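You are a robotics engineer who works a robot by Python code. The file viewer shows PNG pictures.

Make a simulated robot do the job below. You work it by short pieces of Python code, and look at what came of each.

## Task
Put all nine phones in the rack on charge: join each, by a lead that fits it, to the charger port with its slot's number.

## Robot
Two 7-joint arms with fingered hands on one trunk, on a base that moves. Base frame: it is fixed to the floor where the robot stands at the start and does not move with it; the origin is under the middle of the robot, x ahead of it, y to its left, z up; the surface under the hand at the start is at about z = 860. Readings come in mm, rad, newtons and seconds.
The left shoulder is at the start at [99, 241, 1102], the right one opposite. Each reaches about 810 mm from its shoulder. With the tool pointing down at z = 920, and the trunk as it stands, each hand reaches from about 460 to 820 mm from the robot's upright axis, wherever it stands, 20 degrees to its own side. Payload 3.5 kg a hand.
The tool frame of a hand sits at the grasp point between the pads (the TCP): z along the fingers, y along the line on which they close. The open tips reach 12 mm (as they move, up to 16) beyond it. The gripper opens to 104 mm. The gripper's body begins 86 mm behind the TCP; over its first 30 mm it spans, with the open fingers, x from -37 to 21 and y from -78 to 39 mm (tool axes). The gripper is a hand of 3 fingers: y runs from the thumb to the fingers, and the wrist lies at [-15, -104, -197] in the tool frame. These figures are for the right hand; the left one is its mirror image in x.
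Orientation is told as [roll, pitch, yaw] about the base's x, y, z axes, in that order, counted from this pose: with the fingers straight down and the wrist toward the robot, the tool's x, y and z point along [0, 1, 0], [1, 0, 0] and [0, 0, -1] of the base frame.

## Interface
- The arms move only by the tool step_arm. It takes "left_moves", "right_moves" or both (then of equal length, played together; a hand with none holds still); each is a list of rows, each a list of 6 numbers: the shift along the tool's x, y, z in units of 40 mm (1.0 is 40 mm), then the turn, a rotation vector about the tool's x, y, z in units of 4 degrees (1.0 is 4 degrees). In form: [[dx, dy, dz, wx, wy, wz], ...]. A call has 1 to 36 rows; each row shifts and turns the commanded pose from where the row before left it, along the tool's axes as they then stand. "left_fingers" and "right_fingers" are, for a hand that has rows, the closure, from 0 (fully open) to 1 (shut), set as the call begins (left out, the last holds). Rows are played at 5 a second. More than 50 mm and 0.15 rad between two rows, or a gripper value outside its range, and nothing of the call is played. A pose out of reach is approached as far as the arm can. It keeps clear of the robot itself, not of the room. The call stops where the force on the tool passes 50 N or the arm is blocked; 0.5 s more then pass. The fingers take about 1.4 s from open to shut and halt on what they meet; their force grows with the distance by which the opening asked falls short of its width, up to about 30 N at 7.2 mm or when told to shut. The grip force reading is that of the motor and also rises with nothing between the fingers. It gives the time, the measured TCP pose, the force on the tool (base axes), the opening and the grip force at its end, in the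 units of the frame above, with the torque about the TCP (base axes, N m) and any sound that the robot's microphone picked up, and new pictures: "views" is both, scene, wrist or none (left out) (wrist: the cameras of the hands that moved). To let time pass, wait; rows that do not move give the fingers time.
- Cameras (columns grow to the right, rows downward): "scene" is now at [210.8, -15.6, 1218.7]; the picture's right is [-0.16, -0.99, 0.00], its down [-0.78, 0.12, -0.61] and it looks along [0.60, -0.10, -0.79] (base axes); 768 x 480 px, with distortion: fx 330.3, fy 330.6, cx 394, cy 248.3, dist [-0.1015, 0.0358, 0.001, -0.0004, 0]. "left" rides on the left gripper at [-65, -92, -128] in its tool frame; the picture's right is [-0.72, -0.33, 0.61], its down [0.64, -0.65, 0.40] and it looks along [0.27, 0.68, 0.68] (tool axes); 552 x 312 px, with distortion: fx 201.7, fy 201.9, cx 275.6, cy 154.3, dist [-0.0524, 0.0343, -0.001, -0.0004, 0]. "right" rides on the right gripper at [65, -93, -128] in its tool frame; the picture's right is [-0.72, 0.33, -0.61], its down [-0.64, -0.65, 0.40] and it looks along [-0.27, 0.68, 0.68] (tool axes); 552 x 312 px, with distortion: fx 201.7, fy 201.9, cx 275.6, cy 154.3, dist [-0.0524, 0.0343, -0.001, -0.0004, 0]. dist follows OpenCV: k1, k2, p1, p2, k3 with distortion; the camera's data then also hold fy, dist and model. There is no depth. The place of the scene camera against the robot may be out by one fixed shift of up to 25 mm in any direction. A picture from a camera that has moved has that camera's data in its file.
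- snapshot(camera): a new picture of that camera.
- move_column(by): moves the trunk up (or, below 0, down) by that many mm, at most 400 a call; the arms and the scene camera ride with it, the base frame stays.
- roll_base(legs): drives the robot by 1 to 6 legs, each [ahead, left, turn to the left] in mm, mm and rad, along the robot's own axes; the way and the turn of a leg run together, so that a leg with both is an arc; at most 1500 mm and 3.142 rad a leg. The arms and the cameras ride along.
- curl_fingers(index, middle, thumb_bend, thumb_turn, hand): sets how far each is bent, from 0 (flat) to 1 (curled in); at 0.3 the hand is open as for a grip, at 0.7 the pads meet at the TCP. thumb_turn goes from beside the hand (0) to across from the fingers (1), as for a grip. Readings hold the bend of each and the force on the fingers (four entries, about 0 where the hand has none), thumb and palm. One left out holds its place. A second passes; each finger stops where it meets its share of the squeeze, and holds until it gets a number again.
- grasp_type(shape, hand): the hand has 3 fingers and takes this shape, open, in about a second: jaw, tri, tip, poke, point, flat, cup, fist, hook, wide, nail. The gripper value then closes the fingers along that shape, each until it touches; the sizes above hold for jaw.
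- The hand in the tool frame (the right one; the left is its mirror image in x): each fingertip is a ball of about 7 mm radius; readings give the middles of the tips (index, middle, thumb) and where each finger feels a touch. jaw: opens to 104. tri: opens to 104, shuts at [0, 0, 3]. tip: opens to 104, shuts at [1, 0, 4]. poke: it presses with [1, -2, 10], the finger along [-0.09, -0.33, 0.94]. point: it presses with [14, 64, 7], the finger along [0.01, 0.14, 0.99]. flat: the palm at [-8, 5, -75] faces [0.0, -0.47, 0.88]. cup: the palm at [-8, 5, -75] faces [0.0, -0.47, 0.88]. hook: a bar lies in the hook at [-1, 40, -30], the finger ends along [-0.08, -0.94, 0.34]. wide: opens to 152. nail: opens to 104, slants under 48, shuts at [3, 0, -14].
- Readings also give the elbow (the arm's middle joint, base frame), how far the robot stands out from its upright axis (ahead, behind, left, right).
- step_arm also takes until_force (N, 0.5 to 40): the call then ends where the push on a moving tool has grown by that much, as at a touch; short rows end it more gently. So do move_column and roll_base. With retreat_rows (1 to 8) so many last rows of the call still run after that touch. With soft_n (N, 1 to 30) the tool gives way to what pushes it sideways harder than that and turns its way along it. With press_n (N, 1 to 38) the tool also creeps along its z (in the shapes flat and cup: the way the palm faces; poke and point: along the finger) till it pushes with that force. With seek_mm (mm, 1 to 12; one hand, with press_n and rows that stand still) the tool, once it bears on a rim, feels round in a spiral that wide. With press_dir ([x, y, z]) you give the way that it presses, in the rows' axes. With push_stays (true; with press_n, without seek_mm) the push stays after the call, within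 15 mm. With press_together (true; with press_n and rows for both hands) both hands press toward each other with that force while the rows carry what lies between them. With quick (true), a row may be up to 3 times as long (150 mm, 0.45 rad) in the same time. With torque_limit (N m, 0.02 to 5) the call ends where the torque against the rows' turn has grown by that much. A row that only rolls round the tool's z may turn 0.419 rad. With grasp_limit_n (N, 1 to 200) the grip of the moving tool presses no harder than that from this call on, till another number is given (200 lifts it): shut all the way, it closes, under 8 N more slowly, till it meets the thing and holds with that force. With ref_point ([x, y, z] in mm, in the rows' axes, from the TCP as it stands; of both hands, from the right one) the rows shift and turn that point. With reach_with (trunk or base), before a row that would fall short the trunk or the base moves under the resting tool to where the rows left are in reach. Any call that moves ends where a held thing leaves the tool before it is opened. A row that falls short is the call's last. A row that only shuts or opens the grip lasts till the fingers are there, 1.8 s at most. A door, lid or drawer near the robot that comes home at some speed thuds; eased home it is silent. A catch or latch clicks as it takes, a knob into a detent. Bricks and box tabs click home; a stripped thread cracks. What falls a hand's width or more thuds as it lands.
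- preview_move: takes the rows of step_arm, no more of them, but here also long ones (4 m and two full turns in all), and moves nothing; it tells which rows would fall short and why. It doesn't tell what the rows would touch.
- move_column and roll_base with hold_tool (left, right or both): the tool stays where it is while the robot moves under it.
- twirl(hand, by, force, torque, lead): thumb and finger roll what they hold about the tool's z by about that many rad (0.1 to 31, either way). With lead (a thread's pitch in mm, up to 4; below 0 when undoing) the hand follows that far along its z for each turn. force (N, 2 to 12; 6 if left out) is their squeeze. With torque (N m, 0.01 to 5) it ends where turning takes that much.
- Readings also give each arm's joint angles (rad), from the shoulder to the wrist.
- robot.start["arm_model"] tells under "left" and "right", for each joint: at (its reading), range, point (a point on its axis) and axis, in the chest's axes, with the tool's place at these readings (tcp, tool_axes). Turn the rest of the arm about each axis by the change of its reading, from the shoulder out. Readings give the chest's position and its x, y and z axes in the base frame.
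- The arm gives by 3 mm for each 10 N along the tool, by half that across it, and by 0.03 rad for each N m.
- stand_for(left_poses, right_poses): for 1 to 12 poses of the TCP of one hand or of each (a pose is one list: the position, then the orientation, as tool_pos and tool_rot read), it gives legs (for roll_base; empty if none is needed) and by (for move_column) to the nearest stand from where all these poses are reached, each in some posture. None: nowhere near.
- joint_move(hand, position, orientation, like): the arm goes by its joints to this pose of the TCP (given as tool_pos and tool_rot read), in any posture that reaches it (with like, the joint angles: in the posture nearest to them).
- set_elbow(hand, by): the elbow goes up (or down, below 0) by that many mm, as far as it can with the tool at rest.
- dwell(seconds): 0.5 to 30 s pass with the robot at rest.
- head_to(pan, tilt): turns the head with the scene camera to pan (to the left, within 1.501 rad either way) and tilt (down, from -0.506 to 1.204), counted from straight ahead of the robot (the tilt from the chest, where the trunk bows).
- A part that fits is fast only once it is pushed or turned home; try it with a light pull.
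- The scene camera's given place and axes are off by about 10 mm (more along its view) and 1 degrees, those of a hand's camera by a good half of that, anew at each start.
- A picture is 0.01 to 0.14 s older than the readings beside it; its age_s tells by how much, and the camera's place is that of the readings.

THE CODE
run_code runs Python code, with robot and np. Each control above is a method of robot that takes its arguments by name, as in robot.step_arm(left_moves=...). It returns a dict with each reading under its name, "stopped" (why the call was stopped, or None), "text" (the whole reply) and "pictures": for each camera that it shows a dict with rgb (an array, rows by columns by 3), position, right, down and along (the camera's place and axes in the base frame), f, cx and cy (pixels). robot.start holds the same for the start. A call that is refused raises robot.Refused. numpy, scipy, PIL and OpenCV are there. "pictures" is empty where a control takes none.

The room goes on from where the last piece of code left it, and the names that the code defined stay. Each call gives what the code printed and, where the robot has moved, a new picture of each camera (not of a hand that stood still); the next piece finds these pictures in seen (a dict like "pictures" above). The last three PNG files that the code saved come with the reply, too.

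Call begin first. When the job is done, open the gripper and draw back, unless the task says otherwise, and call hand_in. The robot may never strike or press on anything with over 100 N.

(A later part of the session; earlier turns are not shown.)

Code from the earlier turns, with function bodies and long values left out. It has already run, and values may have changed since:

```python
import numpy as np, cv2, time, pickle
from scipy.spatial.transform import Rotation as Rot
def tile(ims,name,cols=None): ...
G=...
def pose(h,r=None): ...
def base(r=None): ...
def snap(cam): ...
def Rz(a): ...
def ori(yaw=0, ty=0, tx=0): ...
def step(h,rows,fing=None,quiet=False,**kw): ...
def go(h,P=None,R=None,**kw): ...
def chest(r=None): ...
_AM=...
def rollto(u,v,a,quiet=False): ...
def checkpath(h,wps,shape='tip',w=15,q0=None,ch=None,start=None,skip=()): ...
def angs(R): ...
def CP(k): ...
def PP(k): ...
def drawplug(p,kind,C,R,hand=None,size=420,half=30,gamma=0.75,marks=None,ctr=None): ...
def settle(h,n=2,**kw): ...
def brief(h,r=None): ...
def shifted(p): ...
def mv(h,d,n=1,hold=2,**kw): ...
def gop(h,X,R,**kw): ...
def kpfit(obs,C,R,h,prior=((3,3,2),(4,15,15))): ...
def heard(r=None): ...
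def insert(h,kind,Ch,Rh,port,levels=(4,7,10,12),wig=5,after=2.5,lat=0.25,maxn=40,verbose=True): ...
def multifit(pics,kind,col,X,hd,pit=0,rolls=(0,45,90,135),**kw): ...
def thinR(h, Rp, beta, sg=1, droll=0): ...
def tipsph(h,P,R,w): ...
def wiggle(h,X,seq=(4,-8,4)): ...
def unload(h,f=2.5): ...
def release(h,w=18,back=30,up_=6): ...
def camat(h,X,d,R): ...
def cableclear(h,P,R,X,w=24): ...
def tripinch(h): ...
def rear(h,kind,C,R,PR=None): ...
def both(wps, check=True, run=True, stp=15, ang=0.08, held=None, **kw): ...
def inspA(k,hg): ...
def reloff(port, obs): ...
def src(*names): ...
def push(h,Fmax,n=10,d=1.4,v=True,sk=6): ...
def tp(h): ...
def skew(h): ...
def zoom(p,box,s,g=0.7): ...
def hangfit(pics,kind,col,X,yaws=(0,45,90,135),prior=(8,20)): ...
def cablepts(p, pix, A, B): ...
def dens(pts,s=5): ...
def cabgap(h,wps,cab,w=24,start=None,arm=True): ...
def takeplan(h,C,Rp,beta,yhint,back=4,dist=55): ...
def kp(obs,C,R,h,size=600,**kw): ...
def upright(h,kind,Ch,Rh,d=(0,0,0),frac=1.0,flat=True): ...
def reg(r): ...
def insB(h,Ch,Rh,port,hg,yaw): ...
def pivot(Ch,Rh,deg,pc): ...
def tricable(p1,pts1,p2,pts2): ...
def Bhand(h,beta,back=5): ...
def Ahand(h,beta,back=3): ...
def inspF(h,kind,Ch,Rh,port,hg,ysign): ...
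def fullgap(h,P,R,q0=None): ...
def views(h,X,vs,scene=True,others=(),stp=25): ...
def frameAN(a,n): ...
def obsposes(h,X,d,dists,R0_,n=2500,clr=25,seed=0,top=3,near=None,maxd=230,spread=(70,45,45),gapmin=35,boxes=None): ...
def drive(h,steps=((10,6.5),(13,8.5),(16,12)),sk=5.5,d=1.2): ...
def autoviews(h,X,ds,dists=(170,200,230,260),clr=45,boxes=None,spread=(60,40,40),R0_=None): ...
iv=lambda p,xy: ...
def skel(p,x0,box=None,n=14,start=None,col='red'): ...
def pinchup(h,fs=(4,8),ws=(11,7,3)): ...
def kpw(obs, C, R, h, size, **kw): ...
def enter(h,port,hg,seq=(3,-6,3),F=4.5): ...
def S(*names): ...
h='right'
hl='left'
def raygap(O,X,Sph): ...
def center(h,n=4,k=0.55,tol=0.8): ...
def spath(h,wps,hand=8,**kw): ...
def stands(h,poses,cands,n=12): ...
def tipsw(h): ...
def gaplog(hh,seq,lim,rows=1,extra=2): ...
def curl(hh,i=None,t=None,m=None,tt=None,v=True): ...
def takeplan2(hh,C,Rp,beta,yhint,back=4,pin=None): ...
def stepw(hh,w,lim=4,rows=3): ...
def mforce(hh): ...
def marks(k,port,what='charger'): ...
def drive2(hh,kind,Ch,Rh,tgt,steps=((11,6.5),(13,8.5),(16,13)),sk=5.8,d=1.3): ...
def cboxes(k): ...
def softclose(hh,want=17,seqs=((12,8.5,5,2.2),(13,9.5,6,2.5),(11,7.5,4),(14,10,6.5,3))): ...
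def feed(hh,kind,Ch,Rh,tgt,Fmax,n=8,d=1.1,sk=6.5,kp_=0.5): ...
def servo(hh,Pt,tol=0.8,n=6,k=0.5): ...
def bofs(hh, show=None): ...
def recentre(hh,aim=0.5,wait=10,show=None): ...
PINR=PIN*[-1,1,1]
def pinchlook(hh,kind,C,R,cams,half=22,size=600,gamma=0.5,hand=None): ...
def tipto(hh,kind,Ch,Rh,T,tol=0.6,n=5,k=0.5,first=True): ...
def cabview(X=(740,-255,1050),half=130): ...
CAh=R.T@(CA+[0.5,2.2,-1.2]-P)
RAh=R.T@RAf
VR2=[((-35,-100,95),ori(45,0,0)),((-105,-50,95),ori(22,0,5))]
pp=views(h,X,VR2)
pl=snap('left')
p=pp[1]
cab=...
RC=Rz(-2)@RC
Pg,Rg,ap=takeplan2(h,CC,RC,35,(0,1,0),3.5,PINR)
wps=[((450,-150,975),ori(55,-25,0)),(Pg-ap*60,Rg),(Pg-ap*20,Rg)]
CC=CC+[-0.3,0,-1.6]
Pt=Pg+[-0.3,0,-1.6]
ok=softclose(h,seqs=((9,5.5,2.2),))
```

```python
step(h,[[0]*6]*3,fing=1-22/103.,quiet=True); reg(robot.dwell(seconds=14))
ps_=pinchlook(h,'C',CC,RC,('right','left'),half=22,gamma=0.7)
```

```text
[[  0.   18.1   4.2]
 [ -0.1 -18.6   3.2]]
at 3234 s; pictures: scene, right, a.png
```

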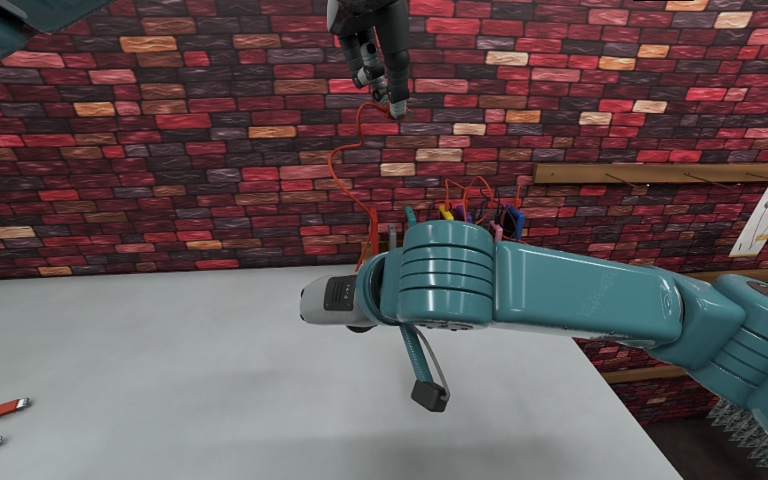

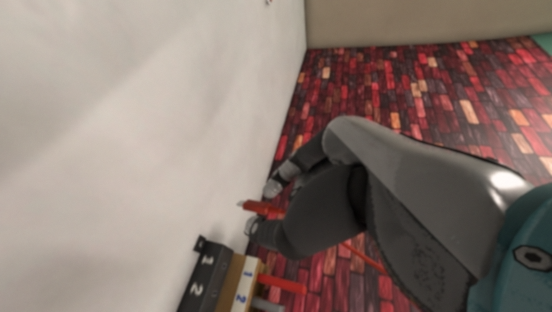

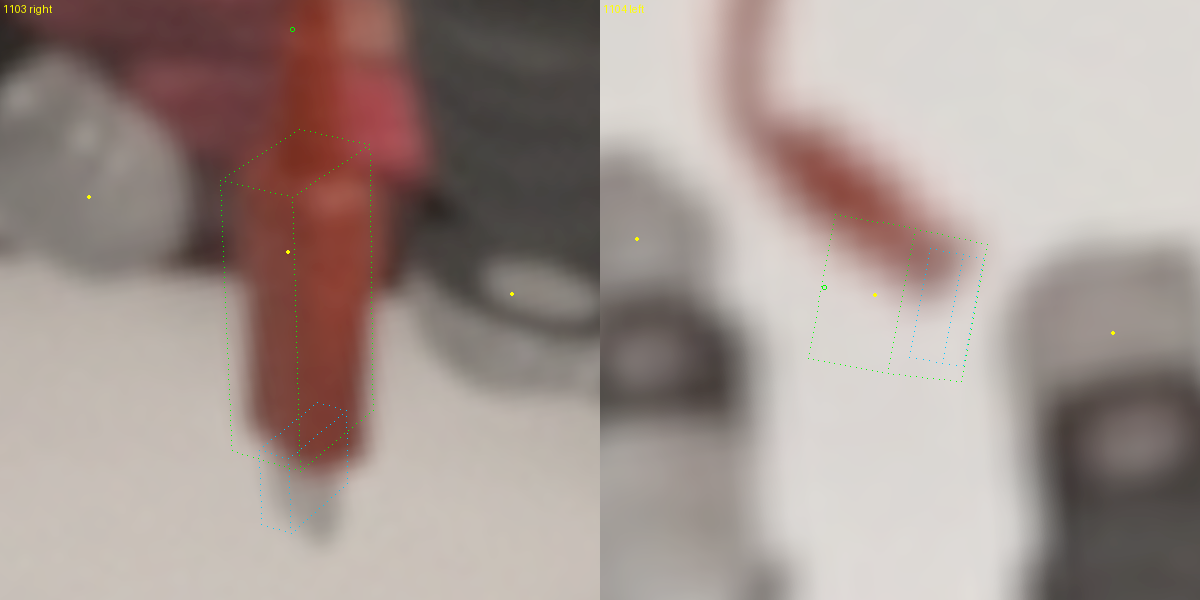

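```python
go(h,Pg-ap*55,Rg,stp=6,quiet=True); spath(h,[((455,-160,965),ori(50,-20,0))],stp=14); reg(robot.dwell(seconds=5))
X=CC+[3,2,0]
pp=views(h,X,VR2[::-1]); pp.append(snap('left'))
CC2,RC2=hangfit(pp[:3],'C','red',X,yaws=(0,45,90,135))
tile([drawplug(shifted(q),'C',CC2,RC2,None,half=24,size=480,gamma=0.7) for q in pp],'a.png')
```

```text
t3238 r P[ 454.5 -159.8  963.9] F[-0.7 -0.3 -0.5] w22.1 ff(0.0, 0.0, 0.0) | stops so far: 1 err 1.2 mm 0.3 deg
view [ 506. -182.  941.] cable 49.0 gap (91.1, np.float64(0.0)) (78.5, 'table', 28) 0.0 True
view [ 590. -185.  948.] cable 87.1 gap (96.9, np.float64(0.1)) (80.1, 'table', 28) 0.1 True
hang [521.9 -99.2 987.4] axis [-0.01  0.01 -1.  ] normal [-0.76  0.65  0.01] nyaw 140 cost 121
at 3248 s; pictures: scene, right, a.png
```

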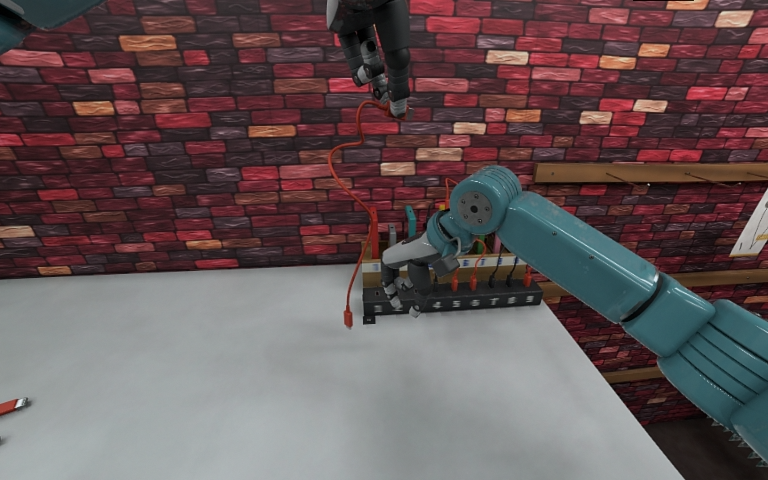

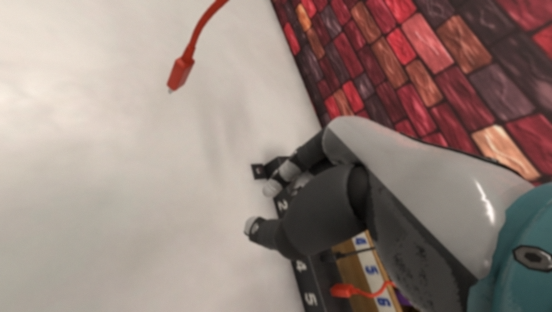

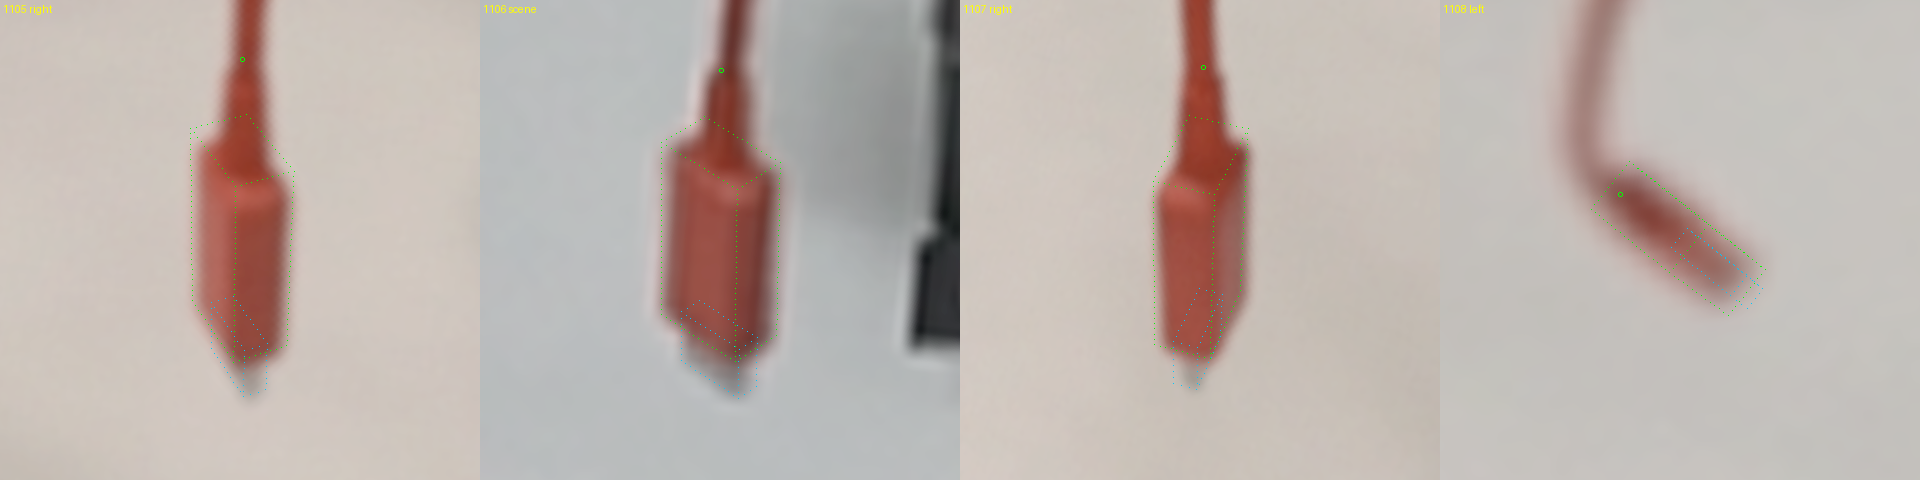

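```python
spath(h,[((520,-250,960),ori(35,0,0))],stp=15)
P,R=pose(hl); wps=[((522,-158,1245),Rz(-25)@R),((500,-160,1245),Rz(-50)@R)]
spath(hl,wps,stp=4,ang=0.04); reg(robot.dwell(seconds=9))
X=pose(hl)[0]+Rz(-50)@(CC2-P); print(X)
pp=views(h,X,VR2); pp.append(snap('left'))
CC,RC=hangfit(pp[:3],'C','red',X,yaws=(45,90,135))
tile([drawplug(shifted(q),'C',CC,RC,None,half=24,size=480,gamma=0.7) for q in pp],'a.png')
```

```text
t3250 r P[ 523.7 -250.8  960.9] F[ 0.1 -0.5 -0.5] w22.1 ff(0.0, 0.0, 0.0) | stops so far: 1 err 3.9 mm 0.2 deg
t3254 l P[ 499.1 -160.  1246.4] F[ 0.8 -0.8 -0.6] w8.3 ff(8.4, 0.1, 8.3) | stops so far: 1 err 1.6 mm 0.4 deg
[ 535.34 -112.35  988.74]
view [ 607. -198.  949.] cable 87.1 gap (107.0, np.float64(0.0)) (74.6, 'charger', 28) 0.1 True
view [ 523. -195.  942.] cable 49.0 gap (92.9, np.float64(0.0)) (79.4, 'table', 28) 0.0 True
hang [ 526.3 -110.3  989.7] axis [-0.01 -0.   -1.  ] normal [-0.22  0.98  0.  ] nyaw 103 cost 113
at 3268 s; pictures: scene, right, left, a.png
```

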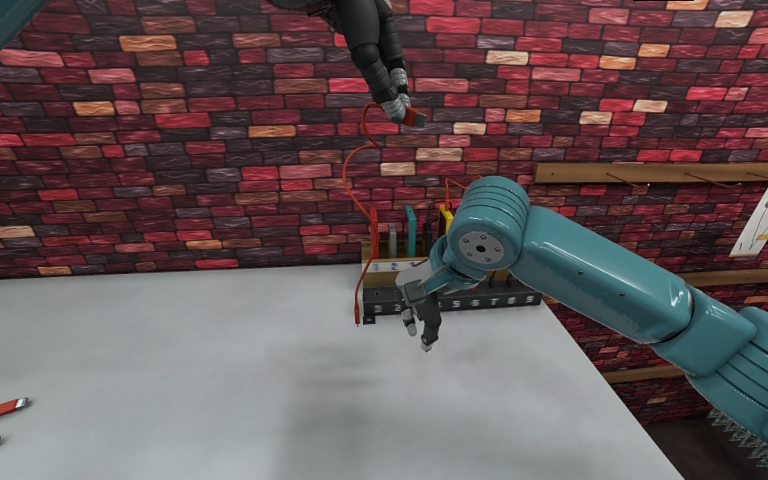

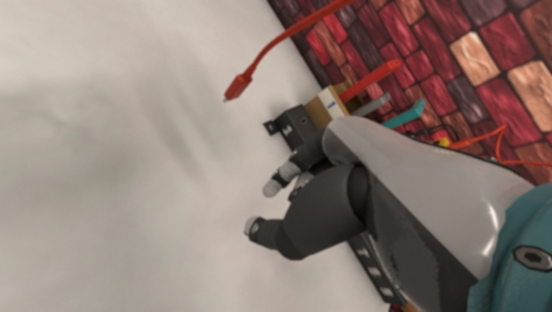

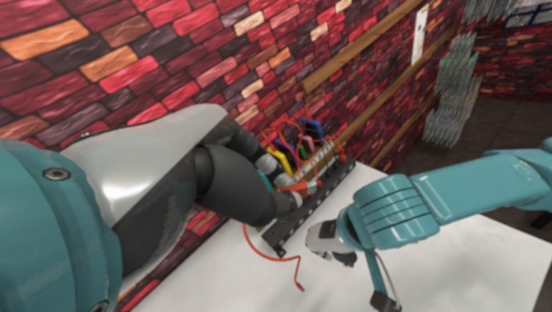

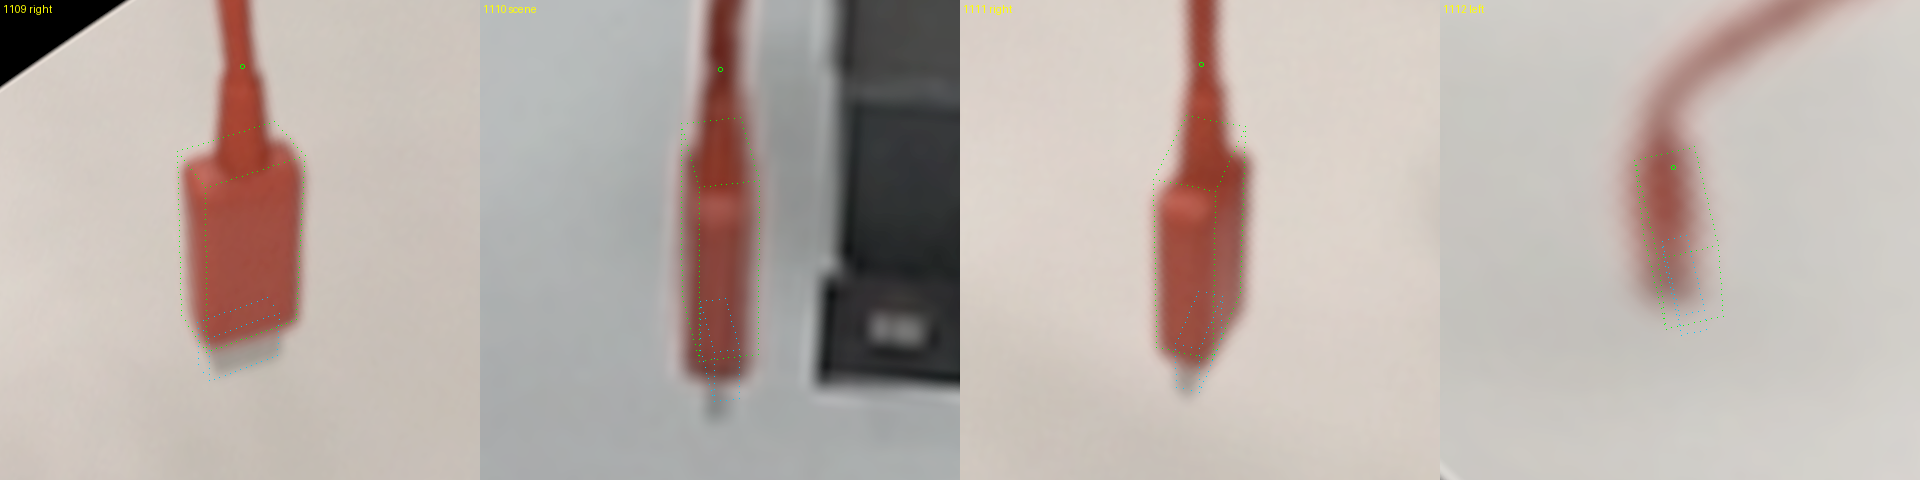

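```python
CC=CC+[0.3,0.5,-1.8]; RC=Rz(-7)@RC
cab=tricable(pp[1],[(356,292),(363,270),(374,245),(372,218),(356,198),(345,172)],pp[3],[(301,286),(297,277),(298,266),(299,256),(287,259),(268,258),(252,245),(245,228)]); print(cab.round(0))
Pg,Rg,ap=takeplan2(h,CC,RC,35,(0,1,0),3.5,PINR); print(Pg,angs(Rg),ap)
wps=[((465,-170,975),ori(60,-20,0)),(Pg-ap*60,Rg),(Pg-ap*20,Rg)]
print(cabgap(h,wps+[(Pg,Rg)],cab[:,:3]),checkpath(h,wps+[(Pg,Rg)])['err'])
if min(g[0] for g in cabgap(h,wps,cab[:,:3]))>10:
    spath(h,wps[:2],stp=14); spath(h,wps[2:],stp=7); go(h,Pg,Rg,stp=4); settle(h,3); servo(h,Pg,tol=0.8,k=0.4,n=4)
    stepw(h,15)
    ps_=pinchlook(h,'C',CC,RC,('right','left'),half=22,gamma=0.7)
```

```text
[[ 611. -107.  965.    0.]
 [ 560. -121. 1037.    0.]
 [ 521. -136. 1094.    0.]
 [ 502. -135. 1136.    0.]
 [ 506. -118. 1158.    0.]
 [ 513. -108. 1184.    0.]]
[ 525.14 -109.43  994.78] [ 95.66 -34.37  -0.16] [0.99 0.1  0.  ]
[(32.3, 6), (53.5, 0), (37.4, 12), (20.2, 12)] 0.0
t3271 r P[ 467.  -114.1  994.5] F[ 0.1 -1.2  0.1] w22.1 ff(0.0, 0.0, 0.0) | stops so far: 1 err 2.2 mm 0.4 deg
t3273 r P[ 503.8 -111.3  994.1] F[0.2 0.5 1.3] w22.1 ff(0.0, 0.1, 0.0) | stops so far: 1 err 1.6 mm 0.4 deg
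t3274 r P[ 525.3 -109.1  993.9] F[ 0.6 -0.3  0.2] w22.1 ff(0.1, 0.1, 0.1) | stops so far: 1 err 1.0 mm 0.4 deg
servo 3 [ 0.5 -0.2 -0.4]
w 15 gap 31.4 [ 0.9 15.2  3.6] [  0.6 -16.2   3. ] 16.4 [0.0, 0.0] None
[[  0.9  15.2   3.6]
 [  0.6 -16.2   3. ]]
at 3279 s; pictures: scene, right, a.png
```

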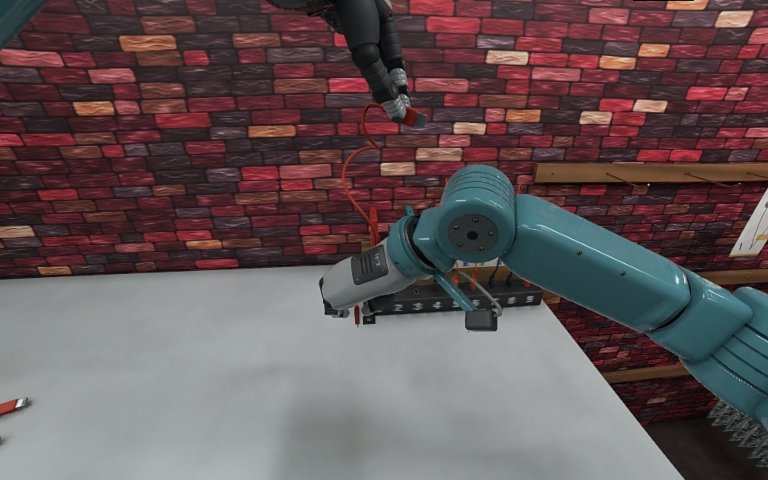

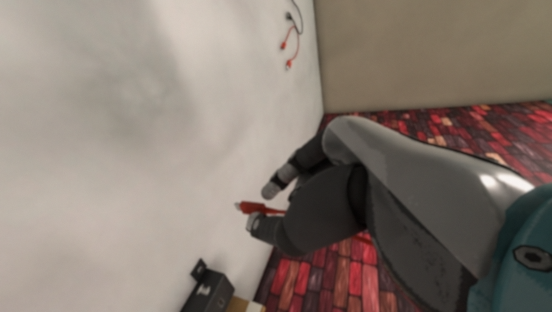

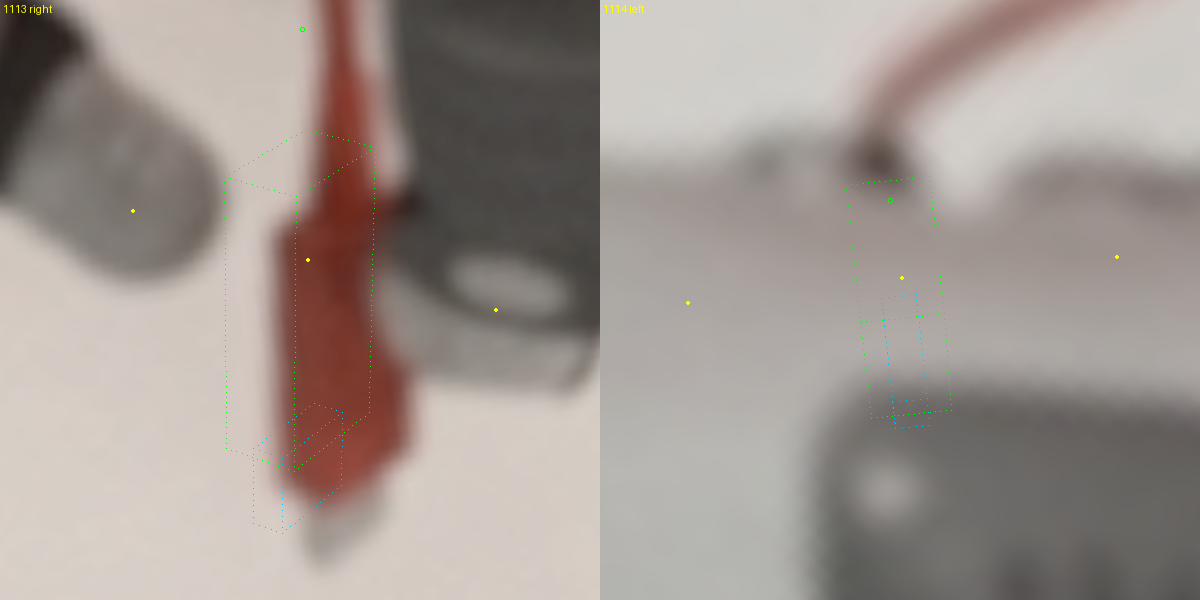

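```python
reg(robot.dwell(seconds=6))
ps_=pinchlook(h,'C',CC,RC,('right','scene','left'),half=22,gamma=0.7)
```

```text
[[  0.9  15.2   3.6]
 [  0.6 -16.2   3. ]]
at 3285 s; pictures: scene, a.png
```

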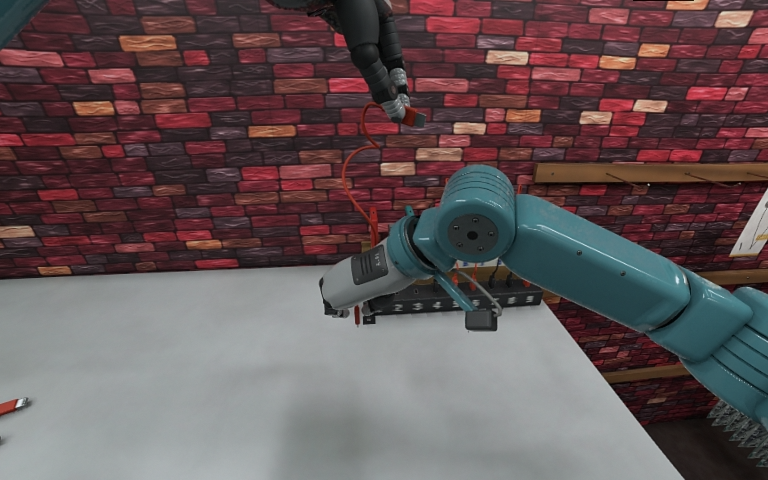

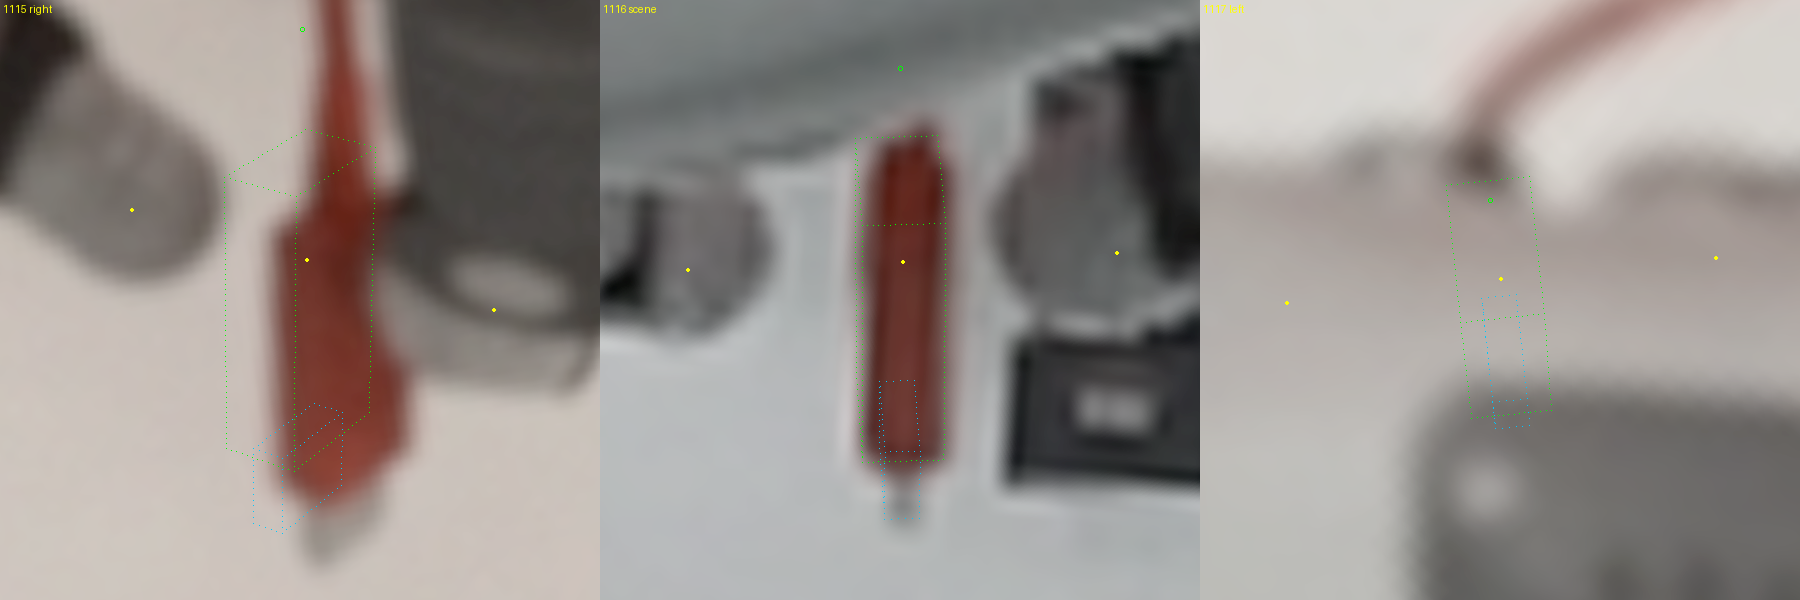

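```python
d=np.array([2.5,-1.6,-3.3]); CC=CC+d; Pt=pose(h)[0]+d
go(h,Pt,stp=2,quiet=True); settle(h,3); servo(h,Pt,tol=0.7,k=0.4,n=4); reg(robot.dwell(seconds=2))
ps_=pinchlook(h,'C',CC,RC,('right','scene','left'),half=22,gamma=0.7)
```

```text
servo 3 [ 1.8 -0.4  0.8]
[[  0.9  15.2   3.6]
 [  0.6 -16.2   3. ]]
at 3293 s; pictures: scene, right, a.png
```

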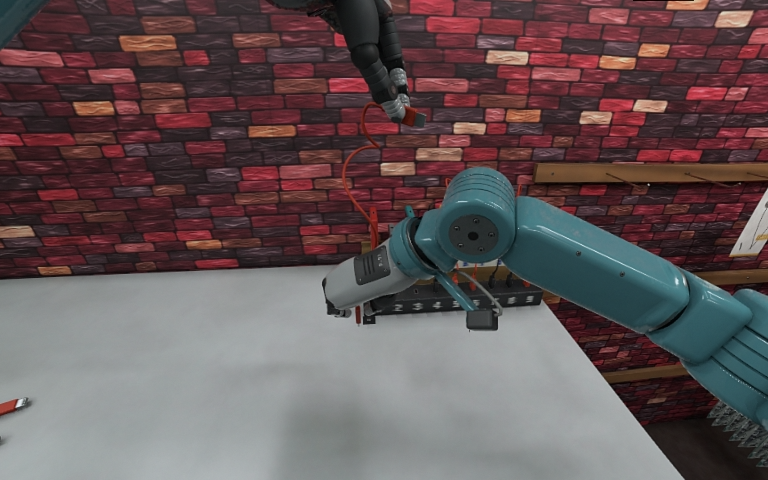

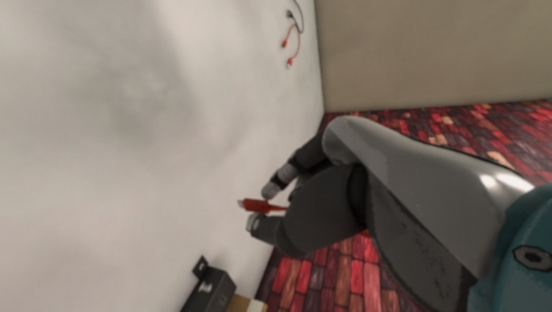

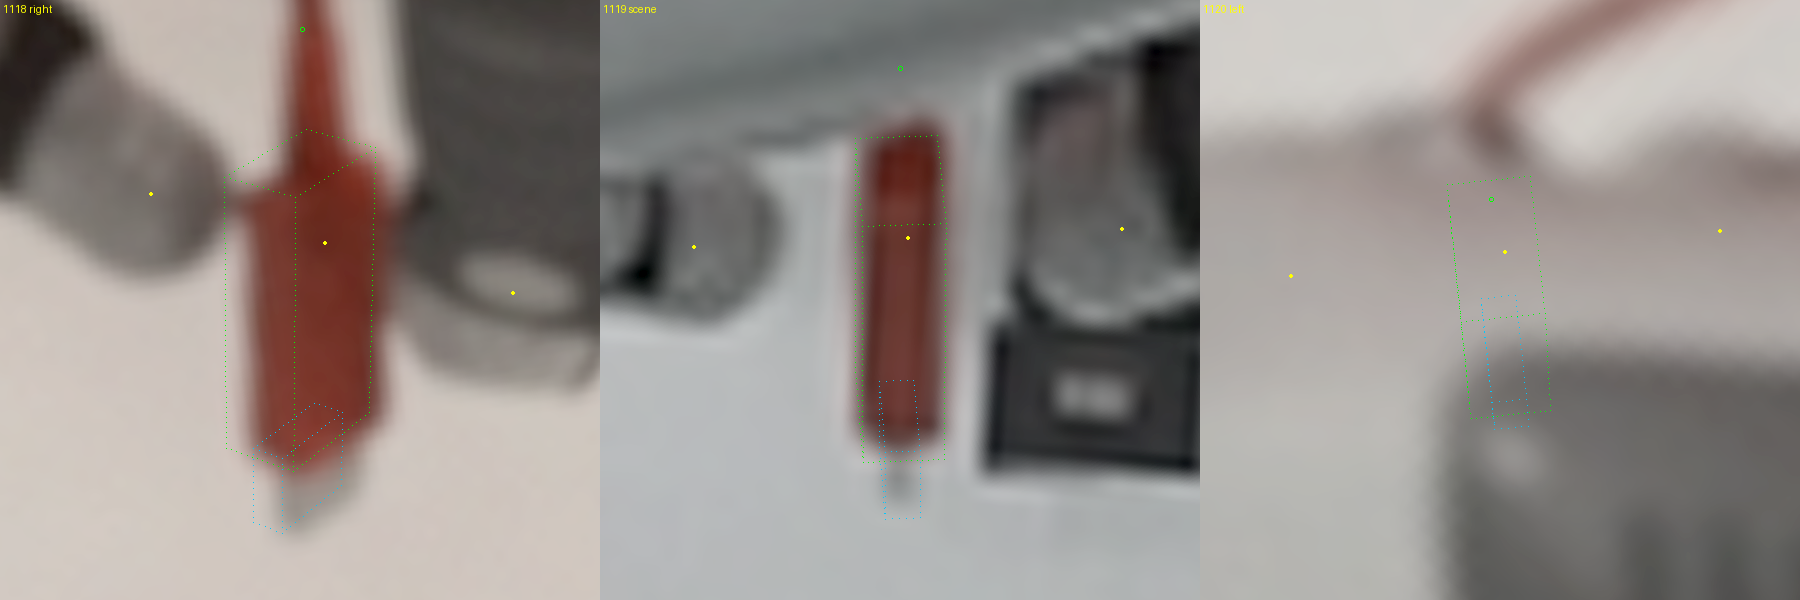

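```python
P0=pose(h)[0]; mv(h,(-0.3,0,-1.2),hold=3); print(pose(h)[0]-P0); reg(robot.dwell(seconds=1))
g=stepw(h,5)
if min(G.r[h+'_finger forces'][0::4])<0.7: g=stepw(h,1.8)
ps_=pinchlook(h,'C',CC,RC,('right','scene'),half=22,gamma=0.7)
```

```text
[-1.76 -0.39 -1.4 ]
w 5 gap 21.0 [0.6 9.8 4.2] [  0.3 -11.2   3.2] 4.3 [0.3, 0.2] None
w 1.8 gap 18.1 [0.5 8.6 4.1] [ 0.2 -9.5  3.1] 1.1 [4.6, 4.6] [[1.3, 3.7, 3.8], None, [0.0, -3.2, 4.0]]
[[ 0.5  8.6  4.1]
 [ 0.2 -9.5  3.1]]
at 3297 s; pictures: scene, right, a.png
```

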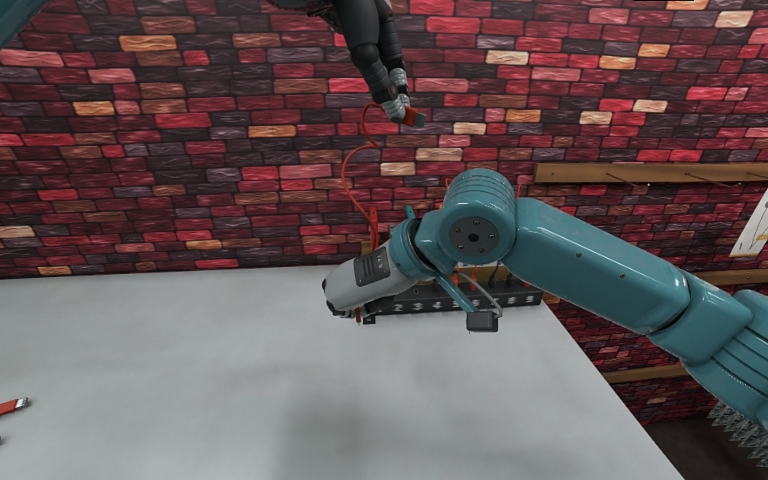

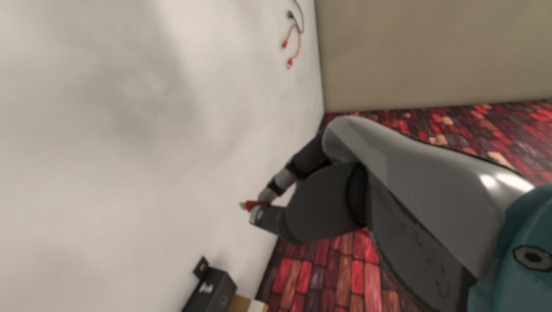

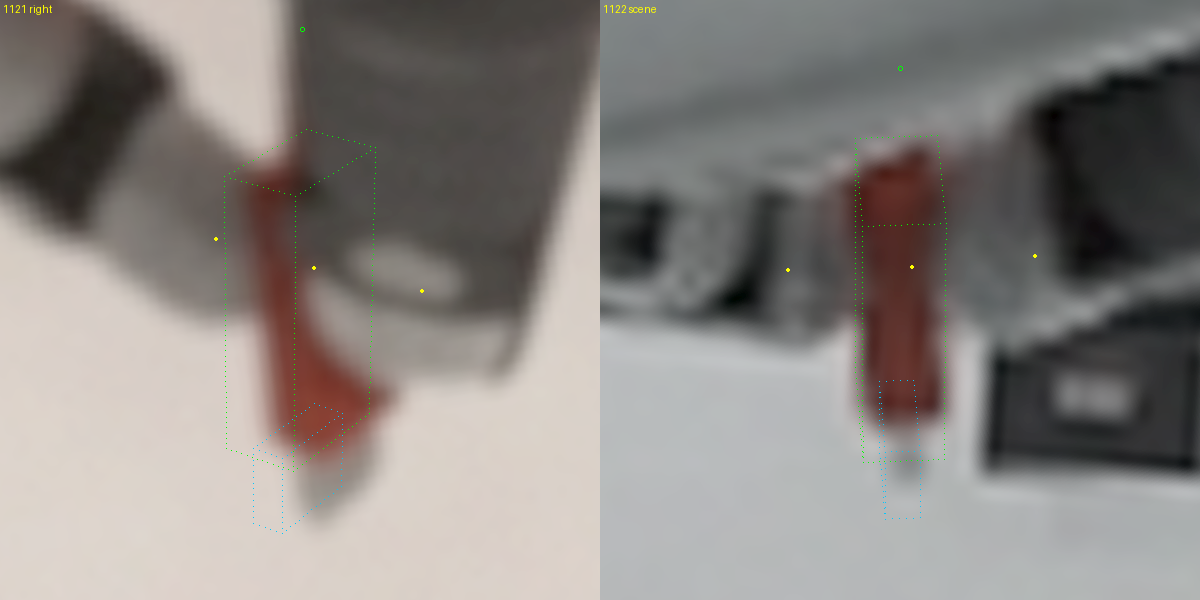

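```python
stepw(h,0,7); stepw(h,0,9)
P,R=pose(h); RCw=Rot.from_rotvec(np.radians(-8)*R[:,1]).as_matrix()@RC; print(RCw[:,0])
CCh=R.T@(CC+[2,-0.3,0.8]-P); RCh=R.T@RCw; a=RCh[:,0].copy(); a[1]=0; RCh=frameAN(a,[0,np.sign(RCh[1,2]),0]); print(CCh,RCh[:,0])
a=RAh[:,0]; CAh[1]=-0.5
PA,RAi=inspF(hl,'A',CAh,RAh,CP(3),-9,-1); PCi,RCi=inspF(h,'C',CCh,RCh,PP(3),-6.5,1); print(PA,angs(RAi),PCi,angs(RCi))
cands=[(33,v,0,dz) for v in (-220,-160,-120,-80) for dz in (0,-60)]
print('left'); _=stands(hl,[(PA+[0,0,50],RAi),(PA,RAi)],cands,n=4)
print('right'); _=stands(h,[(PCi+[0,0,40],RCi),(PCi,RCi)],cands,n=4)
ps_=[snap('right'),snap('scene')]
tile([drawplug(q,'C',CCh,RCh,h,half=22,size=500,gamma=0.7) for q in ps_],'a.png')
```

```text
w 0 gap 16.1 [1.7 7.7 3.7] [ 0.  -8.4  4.3] 0.4 [7.5, 7.5] [[1.3, 4.0, 4.3], None, [0.4, -2.5, 3.9]]
w 0 gap 15.4 [1.7 7.7 3.7] [ 0.  -7.7  3.5] 0.6 [9.6, 9.7] [[1.2, 4.0, 4.4], None, [-0.6, -2.9, 2.6]]
[ 0.13  0.01 -0.99]
[ 0.53 -0.09  5.93] [0.46 0.   0.89]
[ 696.79 -221.01  913.57] [-89.65  44.4   -0.13] [ 802.57 -219.91 1040.52] [ 90.   -27.12   0.  ]
left
(33, -220, 0, 0) (0.8, array([ 1.63,  0.4 , -1.28,  1.53,  1.11, -0.86, -0.66]))
(33, -220, 0, -60) (0.86, array([ 2.09,  0.45, -1.63,  1.62,  1.33, -0.71, -0.48]))
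(33, -160, 0, 0) (0.51, array([ 1.4 ,  0.11, -0.93,  1.41,  0.83, -1.09, -0.8 ]))
(33, -160, 0, -60) (0.67, array([ 1.94,  0.27, -1.42,  1.5 ,  1.17, -0.87, -0.46]))
(33, -120, 0, 0) (0.51, array([ 1.92,  0.11, -1.72,  1.29,  1.22, -0.6 , -0.39]))
(33, -120, 0, -60) (0.51, array([ 1.81,  0.11, -1.23,  1.39,  1.03, -1.01, -0.53]))
(33, -80, 0, 0) (0.39, array([ 1.79, -0.01, -1.51,  1.15,  1.11, -0.74, -0.49]))
(33, -80, 0, -60) (0.4, array([ 2.19,  0.  , -1.78,  1.26,  1.39, -0.63, -0.33]))
right
(33, -220, 0, 0) (-100.0, array([ 2.25,  0.02, -2.52,  0.65, -2.81, -0.81, -1.82]))
(33, -220, 0, -60) (-100.0, array([ 2.2 , -0.06, -1.38,  0.47,  2.  , -1.28, -1.37]))
(33, -160, 0, 0) (-100.0, array([ 1.96,  0.1 , -1.24,  0.55,  1.81, -1.23, -1.38]))
(33, -160, 0, -60) (-100.0, array([ 2.18, -0.2 , -2.25,  0.08, -0.23,  1.51,  1.59]))
(33, -120, 0, 0) (-100.0, array([ 2.07,  0.04, -1.8 ,  0.21, -0.66,  1.29,  1.55]))
(33, -120, 0, -60) (-100.0, array([ 2.08,  0.29, -1.19,  0.78,  1.76, -1.33, -1.19]))
(33, -80, 0, 0) (-100.0, array([ 2.15,  0.07, -2.49,  0.23,  0.02,  1.29,  1.43]))
(33, -80, 0, -60) (-100.0, array([ 2.04,  0.3 , -1.01,  0.73, -1.52,  1.44,  1.88]))
at 3299 s; pictures: scene, a.png
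```

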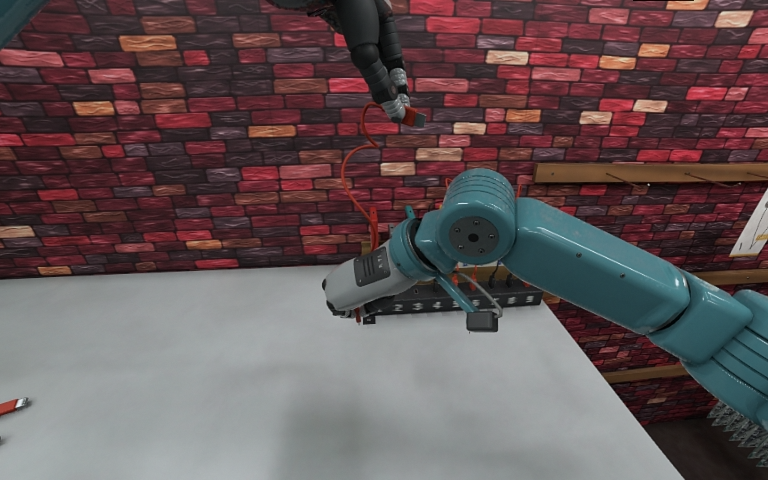

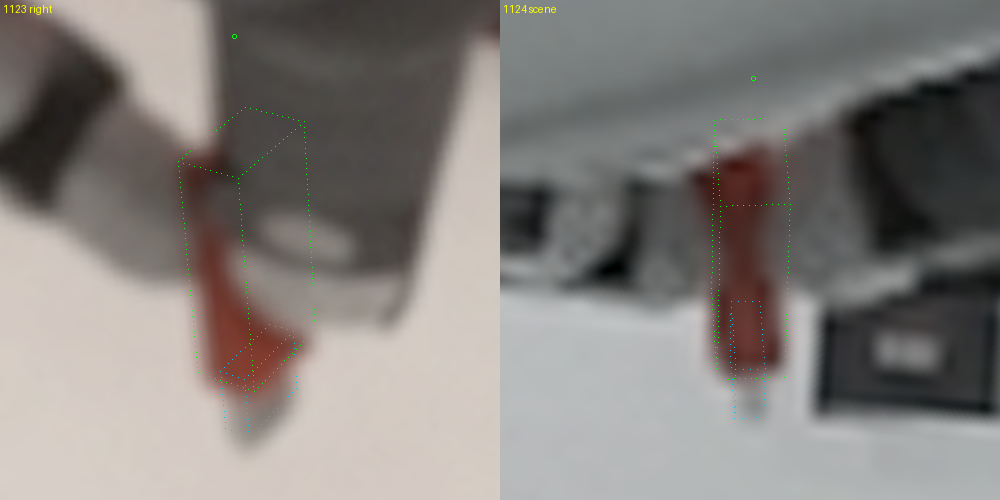

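```python
import time
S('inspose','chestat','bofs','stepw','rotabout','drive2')
print(_AM['right']['rng'].round(2))
print(CCh,RCh.round(2)); print(CAh,RAh.round(2))
print(base(), chest())
print(G.r['right_joint angles'])
```

```text
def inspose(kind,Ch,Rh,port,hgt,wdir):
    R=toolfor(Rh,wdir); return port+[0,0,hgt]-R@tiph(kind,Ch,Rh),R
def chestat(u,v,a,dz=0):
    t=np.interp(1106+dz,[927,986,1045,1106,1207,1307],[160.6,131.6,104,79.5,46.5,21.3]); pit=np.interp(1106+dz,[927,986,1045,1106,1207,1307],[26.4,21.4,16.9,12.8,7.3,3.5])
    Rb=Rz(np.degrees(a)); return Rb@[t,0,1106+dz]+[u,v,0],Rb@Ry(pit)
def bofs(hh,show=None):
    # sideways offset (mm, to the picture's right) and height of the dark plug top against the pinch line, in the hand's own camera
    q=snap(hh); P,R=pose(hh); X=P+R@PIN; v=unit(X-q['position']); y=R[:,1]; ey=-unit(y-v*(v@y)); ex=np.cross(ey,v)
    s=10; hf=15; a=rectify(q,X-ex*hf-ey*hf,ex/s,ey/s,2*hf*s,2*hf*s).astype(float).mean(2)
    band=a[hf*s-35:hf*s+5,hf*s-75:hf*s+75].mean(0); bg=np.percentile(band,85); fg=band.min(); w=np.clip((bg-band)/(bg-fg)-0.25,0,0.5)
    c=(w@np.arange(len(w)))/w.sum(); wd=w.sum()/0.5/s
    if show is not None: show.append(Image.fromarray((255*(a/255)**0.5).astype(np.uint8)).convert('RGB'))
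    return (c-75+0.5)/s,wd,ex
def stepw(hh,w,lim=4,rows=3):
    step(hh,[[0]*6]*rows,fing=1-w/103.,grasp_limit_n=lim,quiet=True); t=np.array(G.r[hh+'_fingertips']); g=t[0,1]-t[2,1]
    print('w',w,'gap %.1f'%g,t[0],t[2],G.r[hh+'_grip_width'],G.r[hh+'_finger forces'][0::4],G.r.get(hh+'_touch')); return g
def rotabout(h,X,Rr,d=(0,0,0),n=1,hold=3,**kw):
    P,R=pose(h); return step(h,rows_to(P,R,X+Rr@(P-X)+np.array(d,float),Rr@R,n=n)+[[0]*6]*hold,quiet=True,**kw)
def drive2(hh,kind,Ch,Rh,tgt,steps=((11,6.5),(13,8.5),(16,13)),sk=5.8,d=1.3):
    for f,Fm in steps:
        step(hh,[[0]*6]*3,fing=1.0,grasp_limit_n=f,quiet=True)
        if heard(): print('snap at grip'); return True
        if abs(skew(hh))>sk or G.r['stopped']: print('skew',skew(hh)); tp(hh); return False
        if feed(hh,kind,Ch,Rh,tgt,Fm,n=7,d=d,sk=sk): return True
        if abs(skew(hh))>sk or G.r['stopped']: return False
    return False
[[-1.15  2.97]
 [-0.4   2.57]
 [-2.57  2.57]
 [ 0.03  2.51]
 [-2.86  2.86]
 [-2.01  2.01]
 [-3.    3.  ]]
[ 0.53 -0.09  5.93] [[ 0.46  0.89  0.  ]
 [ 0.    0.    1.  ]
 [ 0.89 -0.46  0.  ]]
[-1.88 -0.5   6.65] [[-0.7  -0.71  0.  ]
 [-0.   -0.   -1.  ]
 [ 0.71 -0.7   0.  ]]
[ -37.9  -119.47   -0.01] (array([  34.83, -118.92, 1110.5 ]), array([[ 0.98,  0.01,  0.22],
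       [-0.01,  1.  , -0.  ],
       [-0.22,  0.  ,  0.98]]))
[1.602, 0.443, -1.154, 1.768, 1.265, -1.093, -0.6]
at 3299 s; pictures: none, as the robot has not moved
```

```python
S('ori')
t0=time.time()
pc=[inspF('right','C',CCh,RCh,PP(3),hg,1) for hg in (15,-6)]
print(pc[0][0],angs(pc[0][1]))
o=stands('right',pc,[(40,-60,0,0),(40,0,0,0),(40,60,0,0),(40,-120,0,-100),(40,-60,0,-100),(40,0,0,-100),(40,-120,0.3,0),(40,-200,0.3,0),(40,-200,0.5,0),(40,-120,0.3,-60)],n=6)
print(time.time()-t0)
```

```text
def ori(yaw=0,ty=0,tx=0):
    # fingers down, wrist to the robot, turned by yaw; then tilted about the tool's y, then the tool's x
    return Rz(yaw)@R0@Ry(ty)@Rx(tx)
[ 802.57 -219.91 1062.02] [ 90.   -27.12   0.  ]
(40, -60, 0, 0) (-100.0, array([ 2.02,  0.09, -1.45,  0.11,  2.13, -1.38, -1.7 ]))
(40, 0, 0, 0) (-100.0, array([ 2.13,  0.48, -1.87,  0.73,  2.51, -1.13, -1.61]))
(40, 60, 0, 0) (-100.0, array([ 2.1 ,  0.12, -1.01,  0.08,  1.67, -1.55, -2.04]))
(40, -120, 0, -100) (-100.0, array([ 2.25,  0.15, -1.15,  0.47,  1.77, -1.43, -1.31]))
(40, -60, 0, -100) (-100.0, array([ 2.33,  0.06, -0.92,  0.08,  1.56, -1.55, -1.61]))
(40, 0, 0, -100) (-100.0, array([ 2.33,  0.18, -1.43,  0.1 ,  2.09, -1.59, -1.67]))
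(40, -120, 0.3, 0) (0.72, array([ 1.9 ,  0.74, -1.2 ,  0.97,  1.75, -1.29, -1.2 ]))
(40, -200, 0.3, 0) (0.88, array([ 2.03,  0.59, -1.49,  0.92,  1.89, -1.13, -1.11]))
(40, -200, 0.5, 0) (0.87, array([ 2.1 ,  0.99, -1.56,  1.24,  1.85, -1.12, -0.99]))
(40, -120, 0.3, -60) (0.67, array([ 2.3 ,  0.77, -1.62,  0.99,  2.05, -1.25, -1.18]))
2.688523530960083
at 3299 s; pictures: none, as the robot has not moved
```

```python
pa=[inspF('left','A',CAh,RAh,CP(3),hg,-1) for hg in (15,-9)]
print(pa[0][0],angs(pa[0][1]))
cands=[(33,-200,0.15,0),(33,-160,0.15,0),(33,-200,0.22,0),(33,-160,0.22,0),(33,-240,0.22,0),(33,-200,0.22,-50),(33,-240,0.15,0),(33,-280,0.15,0)]
o=stands('right',pc,cands,n=6); print(); o=stands('left',pa,cands,n=6)
print({k:v for k,v in G.r.items() if 'stand' in k or 'out' in k})
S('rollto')
```

```text
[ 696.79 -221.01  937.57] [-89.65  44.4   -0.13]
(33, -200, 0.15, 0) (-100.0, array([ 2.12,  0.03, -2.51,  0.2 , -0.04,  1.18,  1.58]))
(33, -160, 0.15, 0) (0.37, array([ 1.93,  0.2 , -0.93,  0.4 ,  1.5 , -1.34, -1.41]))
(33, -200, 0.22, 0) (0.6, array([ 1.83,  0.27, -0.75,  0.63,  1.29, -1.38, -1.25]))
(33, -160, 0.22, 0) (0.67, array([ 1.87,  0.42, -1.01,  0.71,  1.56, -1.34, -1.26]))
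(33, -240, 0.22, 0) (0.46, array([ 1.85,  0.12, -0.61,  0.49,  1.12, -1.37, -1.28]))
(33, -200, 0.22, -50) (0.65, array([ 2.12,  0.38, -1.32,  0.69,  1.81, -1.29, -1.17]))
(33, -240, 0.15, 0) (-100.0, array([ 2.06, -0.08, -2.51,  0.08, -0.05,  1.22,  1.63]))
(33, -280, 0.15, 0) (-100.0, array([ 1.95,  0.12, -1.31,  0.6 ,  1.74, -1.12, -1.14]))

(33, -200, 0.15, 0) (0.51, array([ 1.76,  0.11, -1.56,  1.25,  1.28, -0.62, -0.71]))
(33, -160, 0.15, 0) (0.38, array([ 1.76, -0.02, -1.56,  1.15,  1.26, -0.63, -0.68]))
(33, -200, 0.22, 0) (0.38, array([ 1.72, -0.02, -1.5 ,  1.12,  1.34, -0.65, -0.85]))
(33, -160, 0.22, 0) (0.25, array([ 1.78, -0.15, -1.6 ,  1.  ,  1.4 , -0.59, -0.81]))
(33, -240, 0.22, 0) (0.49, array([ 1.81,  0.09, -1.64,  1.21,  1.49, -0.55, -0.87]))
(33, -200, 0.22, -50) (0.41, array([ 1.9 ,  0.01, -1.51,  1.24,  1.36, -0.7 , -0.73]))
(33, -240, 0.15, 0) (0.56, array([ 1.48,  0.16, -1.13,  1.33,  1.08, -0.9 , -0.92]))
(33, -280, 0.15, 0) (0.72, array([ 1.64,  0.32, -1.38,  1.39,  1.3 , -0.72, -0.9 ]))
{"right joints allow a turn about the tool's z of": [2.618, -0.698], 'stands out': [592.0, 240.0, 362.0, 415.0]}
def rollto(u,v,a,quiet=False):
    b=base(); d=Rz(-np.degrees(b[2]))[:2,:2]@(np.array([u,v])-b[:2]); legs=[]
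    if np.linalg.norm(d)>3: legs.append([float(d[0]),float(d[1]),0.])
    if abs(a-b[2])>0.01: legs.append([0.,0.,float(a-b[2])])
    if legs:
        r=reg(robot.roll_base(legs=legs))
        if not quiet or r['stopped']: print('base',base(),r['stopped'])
at 3299 s; pictures: none, as the robot has not moved
```

```python
rollto(31,-200,0.22)
for hh in (hl,h): print(brief(hh), G.r[hh+'_joint angles'])
wps=[(((560,-156,1230),ori(-10,-20,0)),((600,-286,1030),ori(65,-30,0))),(((560,-126,1100),ori(-50,15,0)),((680,-316,1110),ori(80,-28,0))),(((620,-186,1000),ori(-85,35,5)),((740,-286,1150),ori(85,-27,0)))]
both(wps,run=False)
```

```text
base [  23.9  -194.74    0.21] None
t3301 l P[ 563.  -117.5 1246.5] F[-0.1 -0.9  0.1] w7.6 ff(8.4, 0.0, 8.4) | stops so far: 1 [2.152, 0.23, -1.012, 1.316, 1.466, -1.468, 0.887]
t3301 r P[582.7 -64.2 990.3] F[-0.  -0.3 -0.4] w1.1 ff(9.6, 0.0, 9.6) | stops so far: 1 [1.602, 0.443, -1.152, 1.766, 1.267, -1.093, -0.604]
{'gap': 84.0, 'len': 252, 'err': 0.2, 'clr': (114.5, 'charger', 28, 'left')}
at 3301 s; pictures: scene, right, left
```

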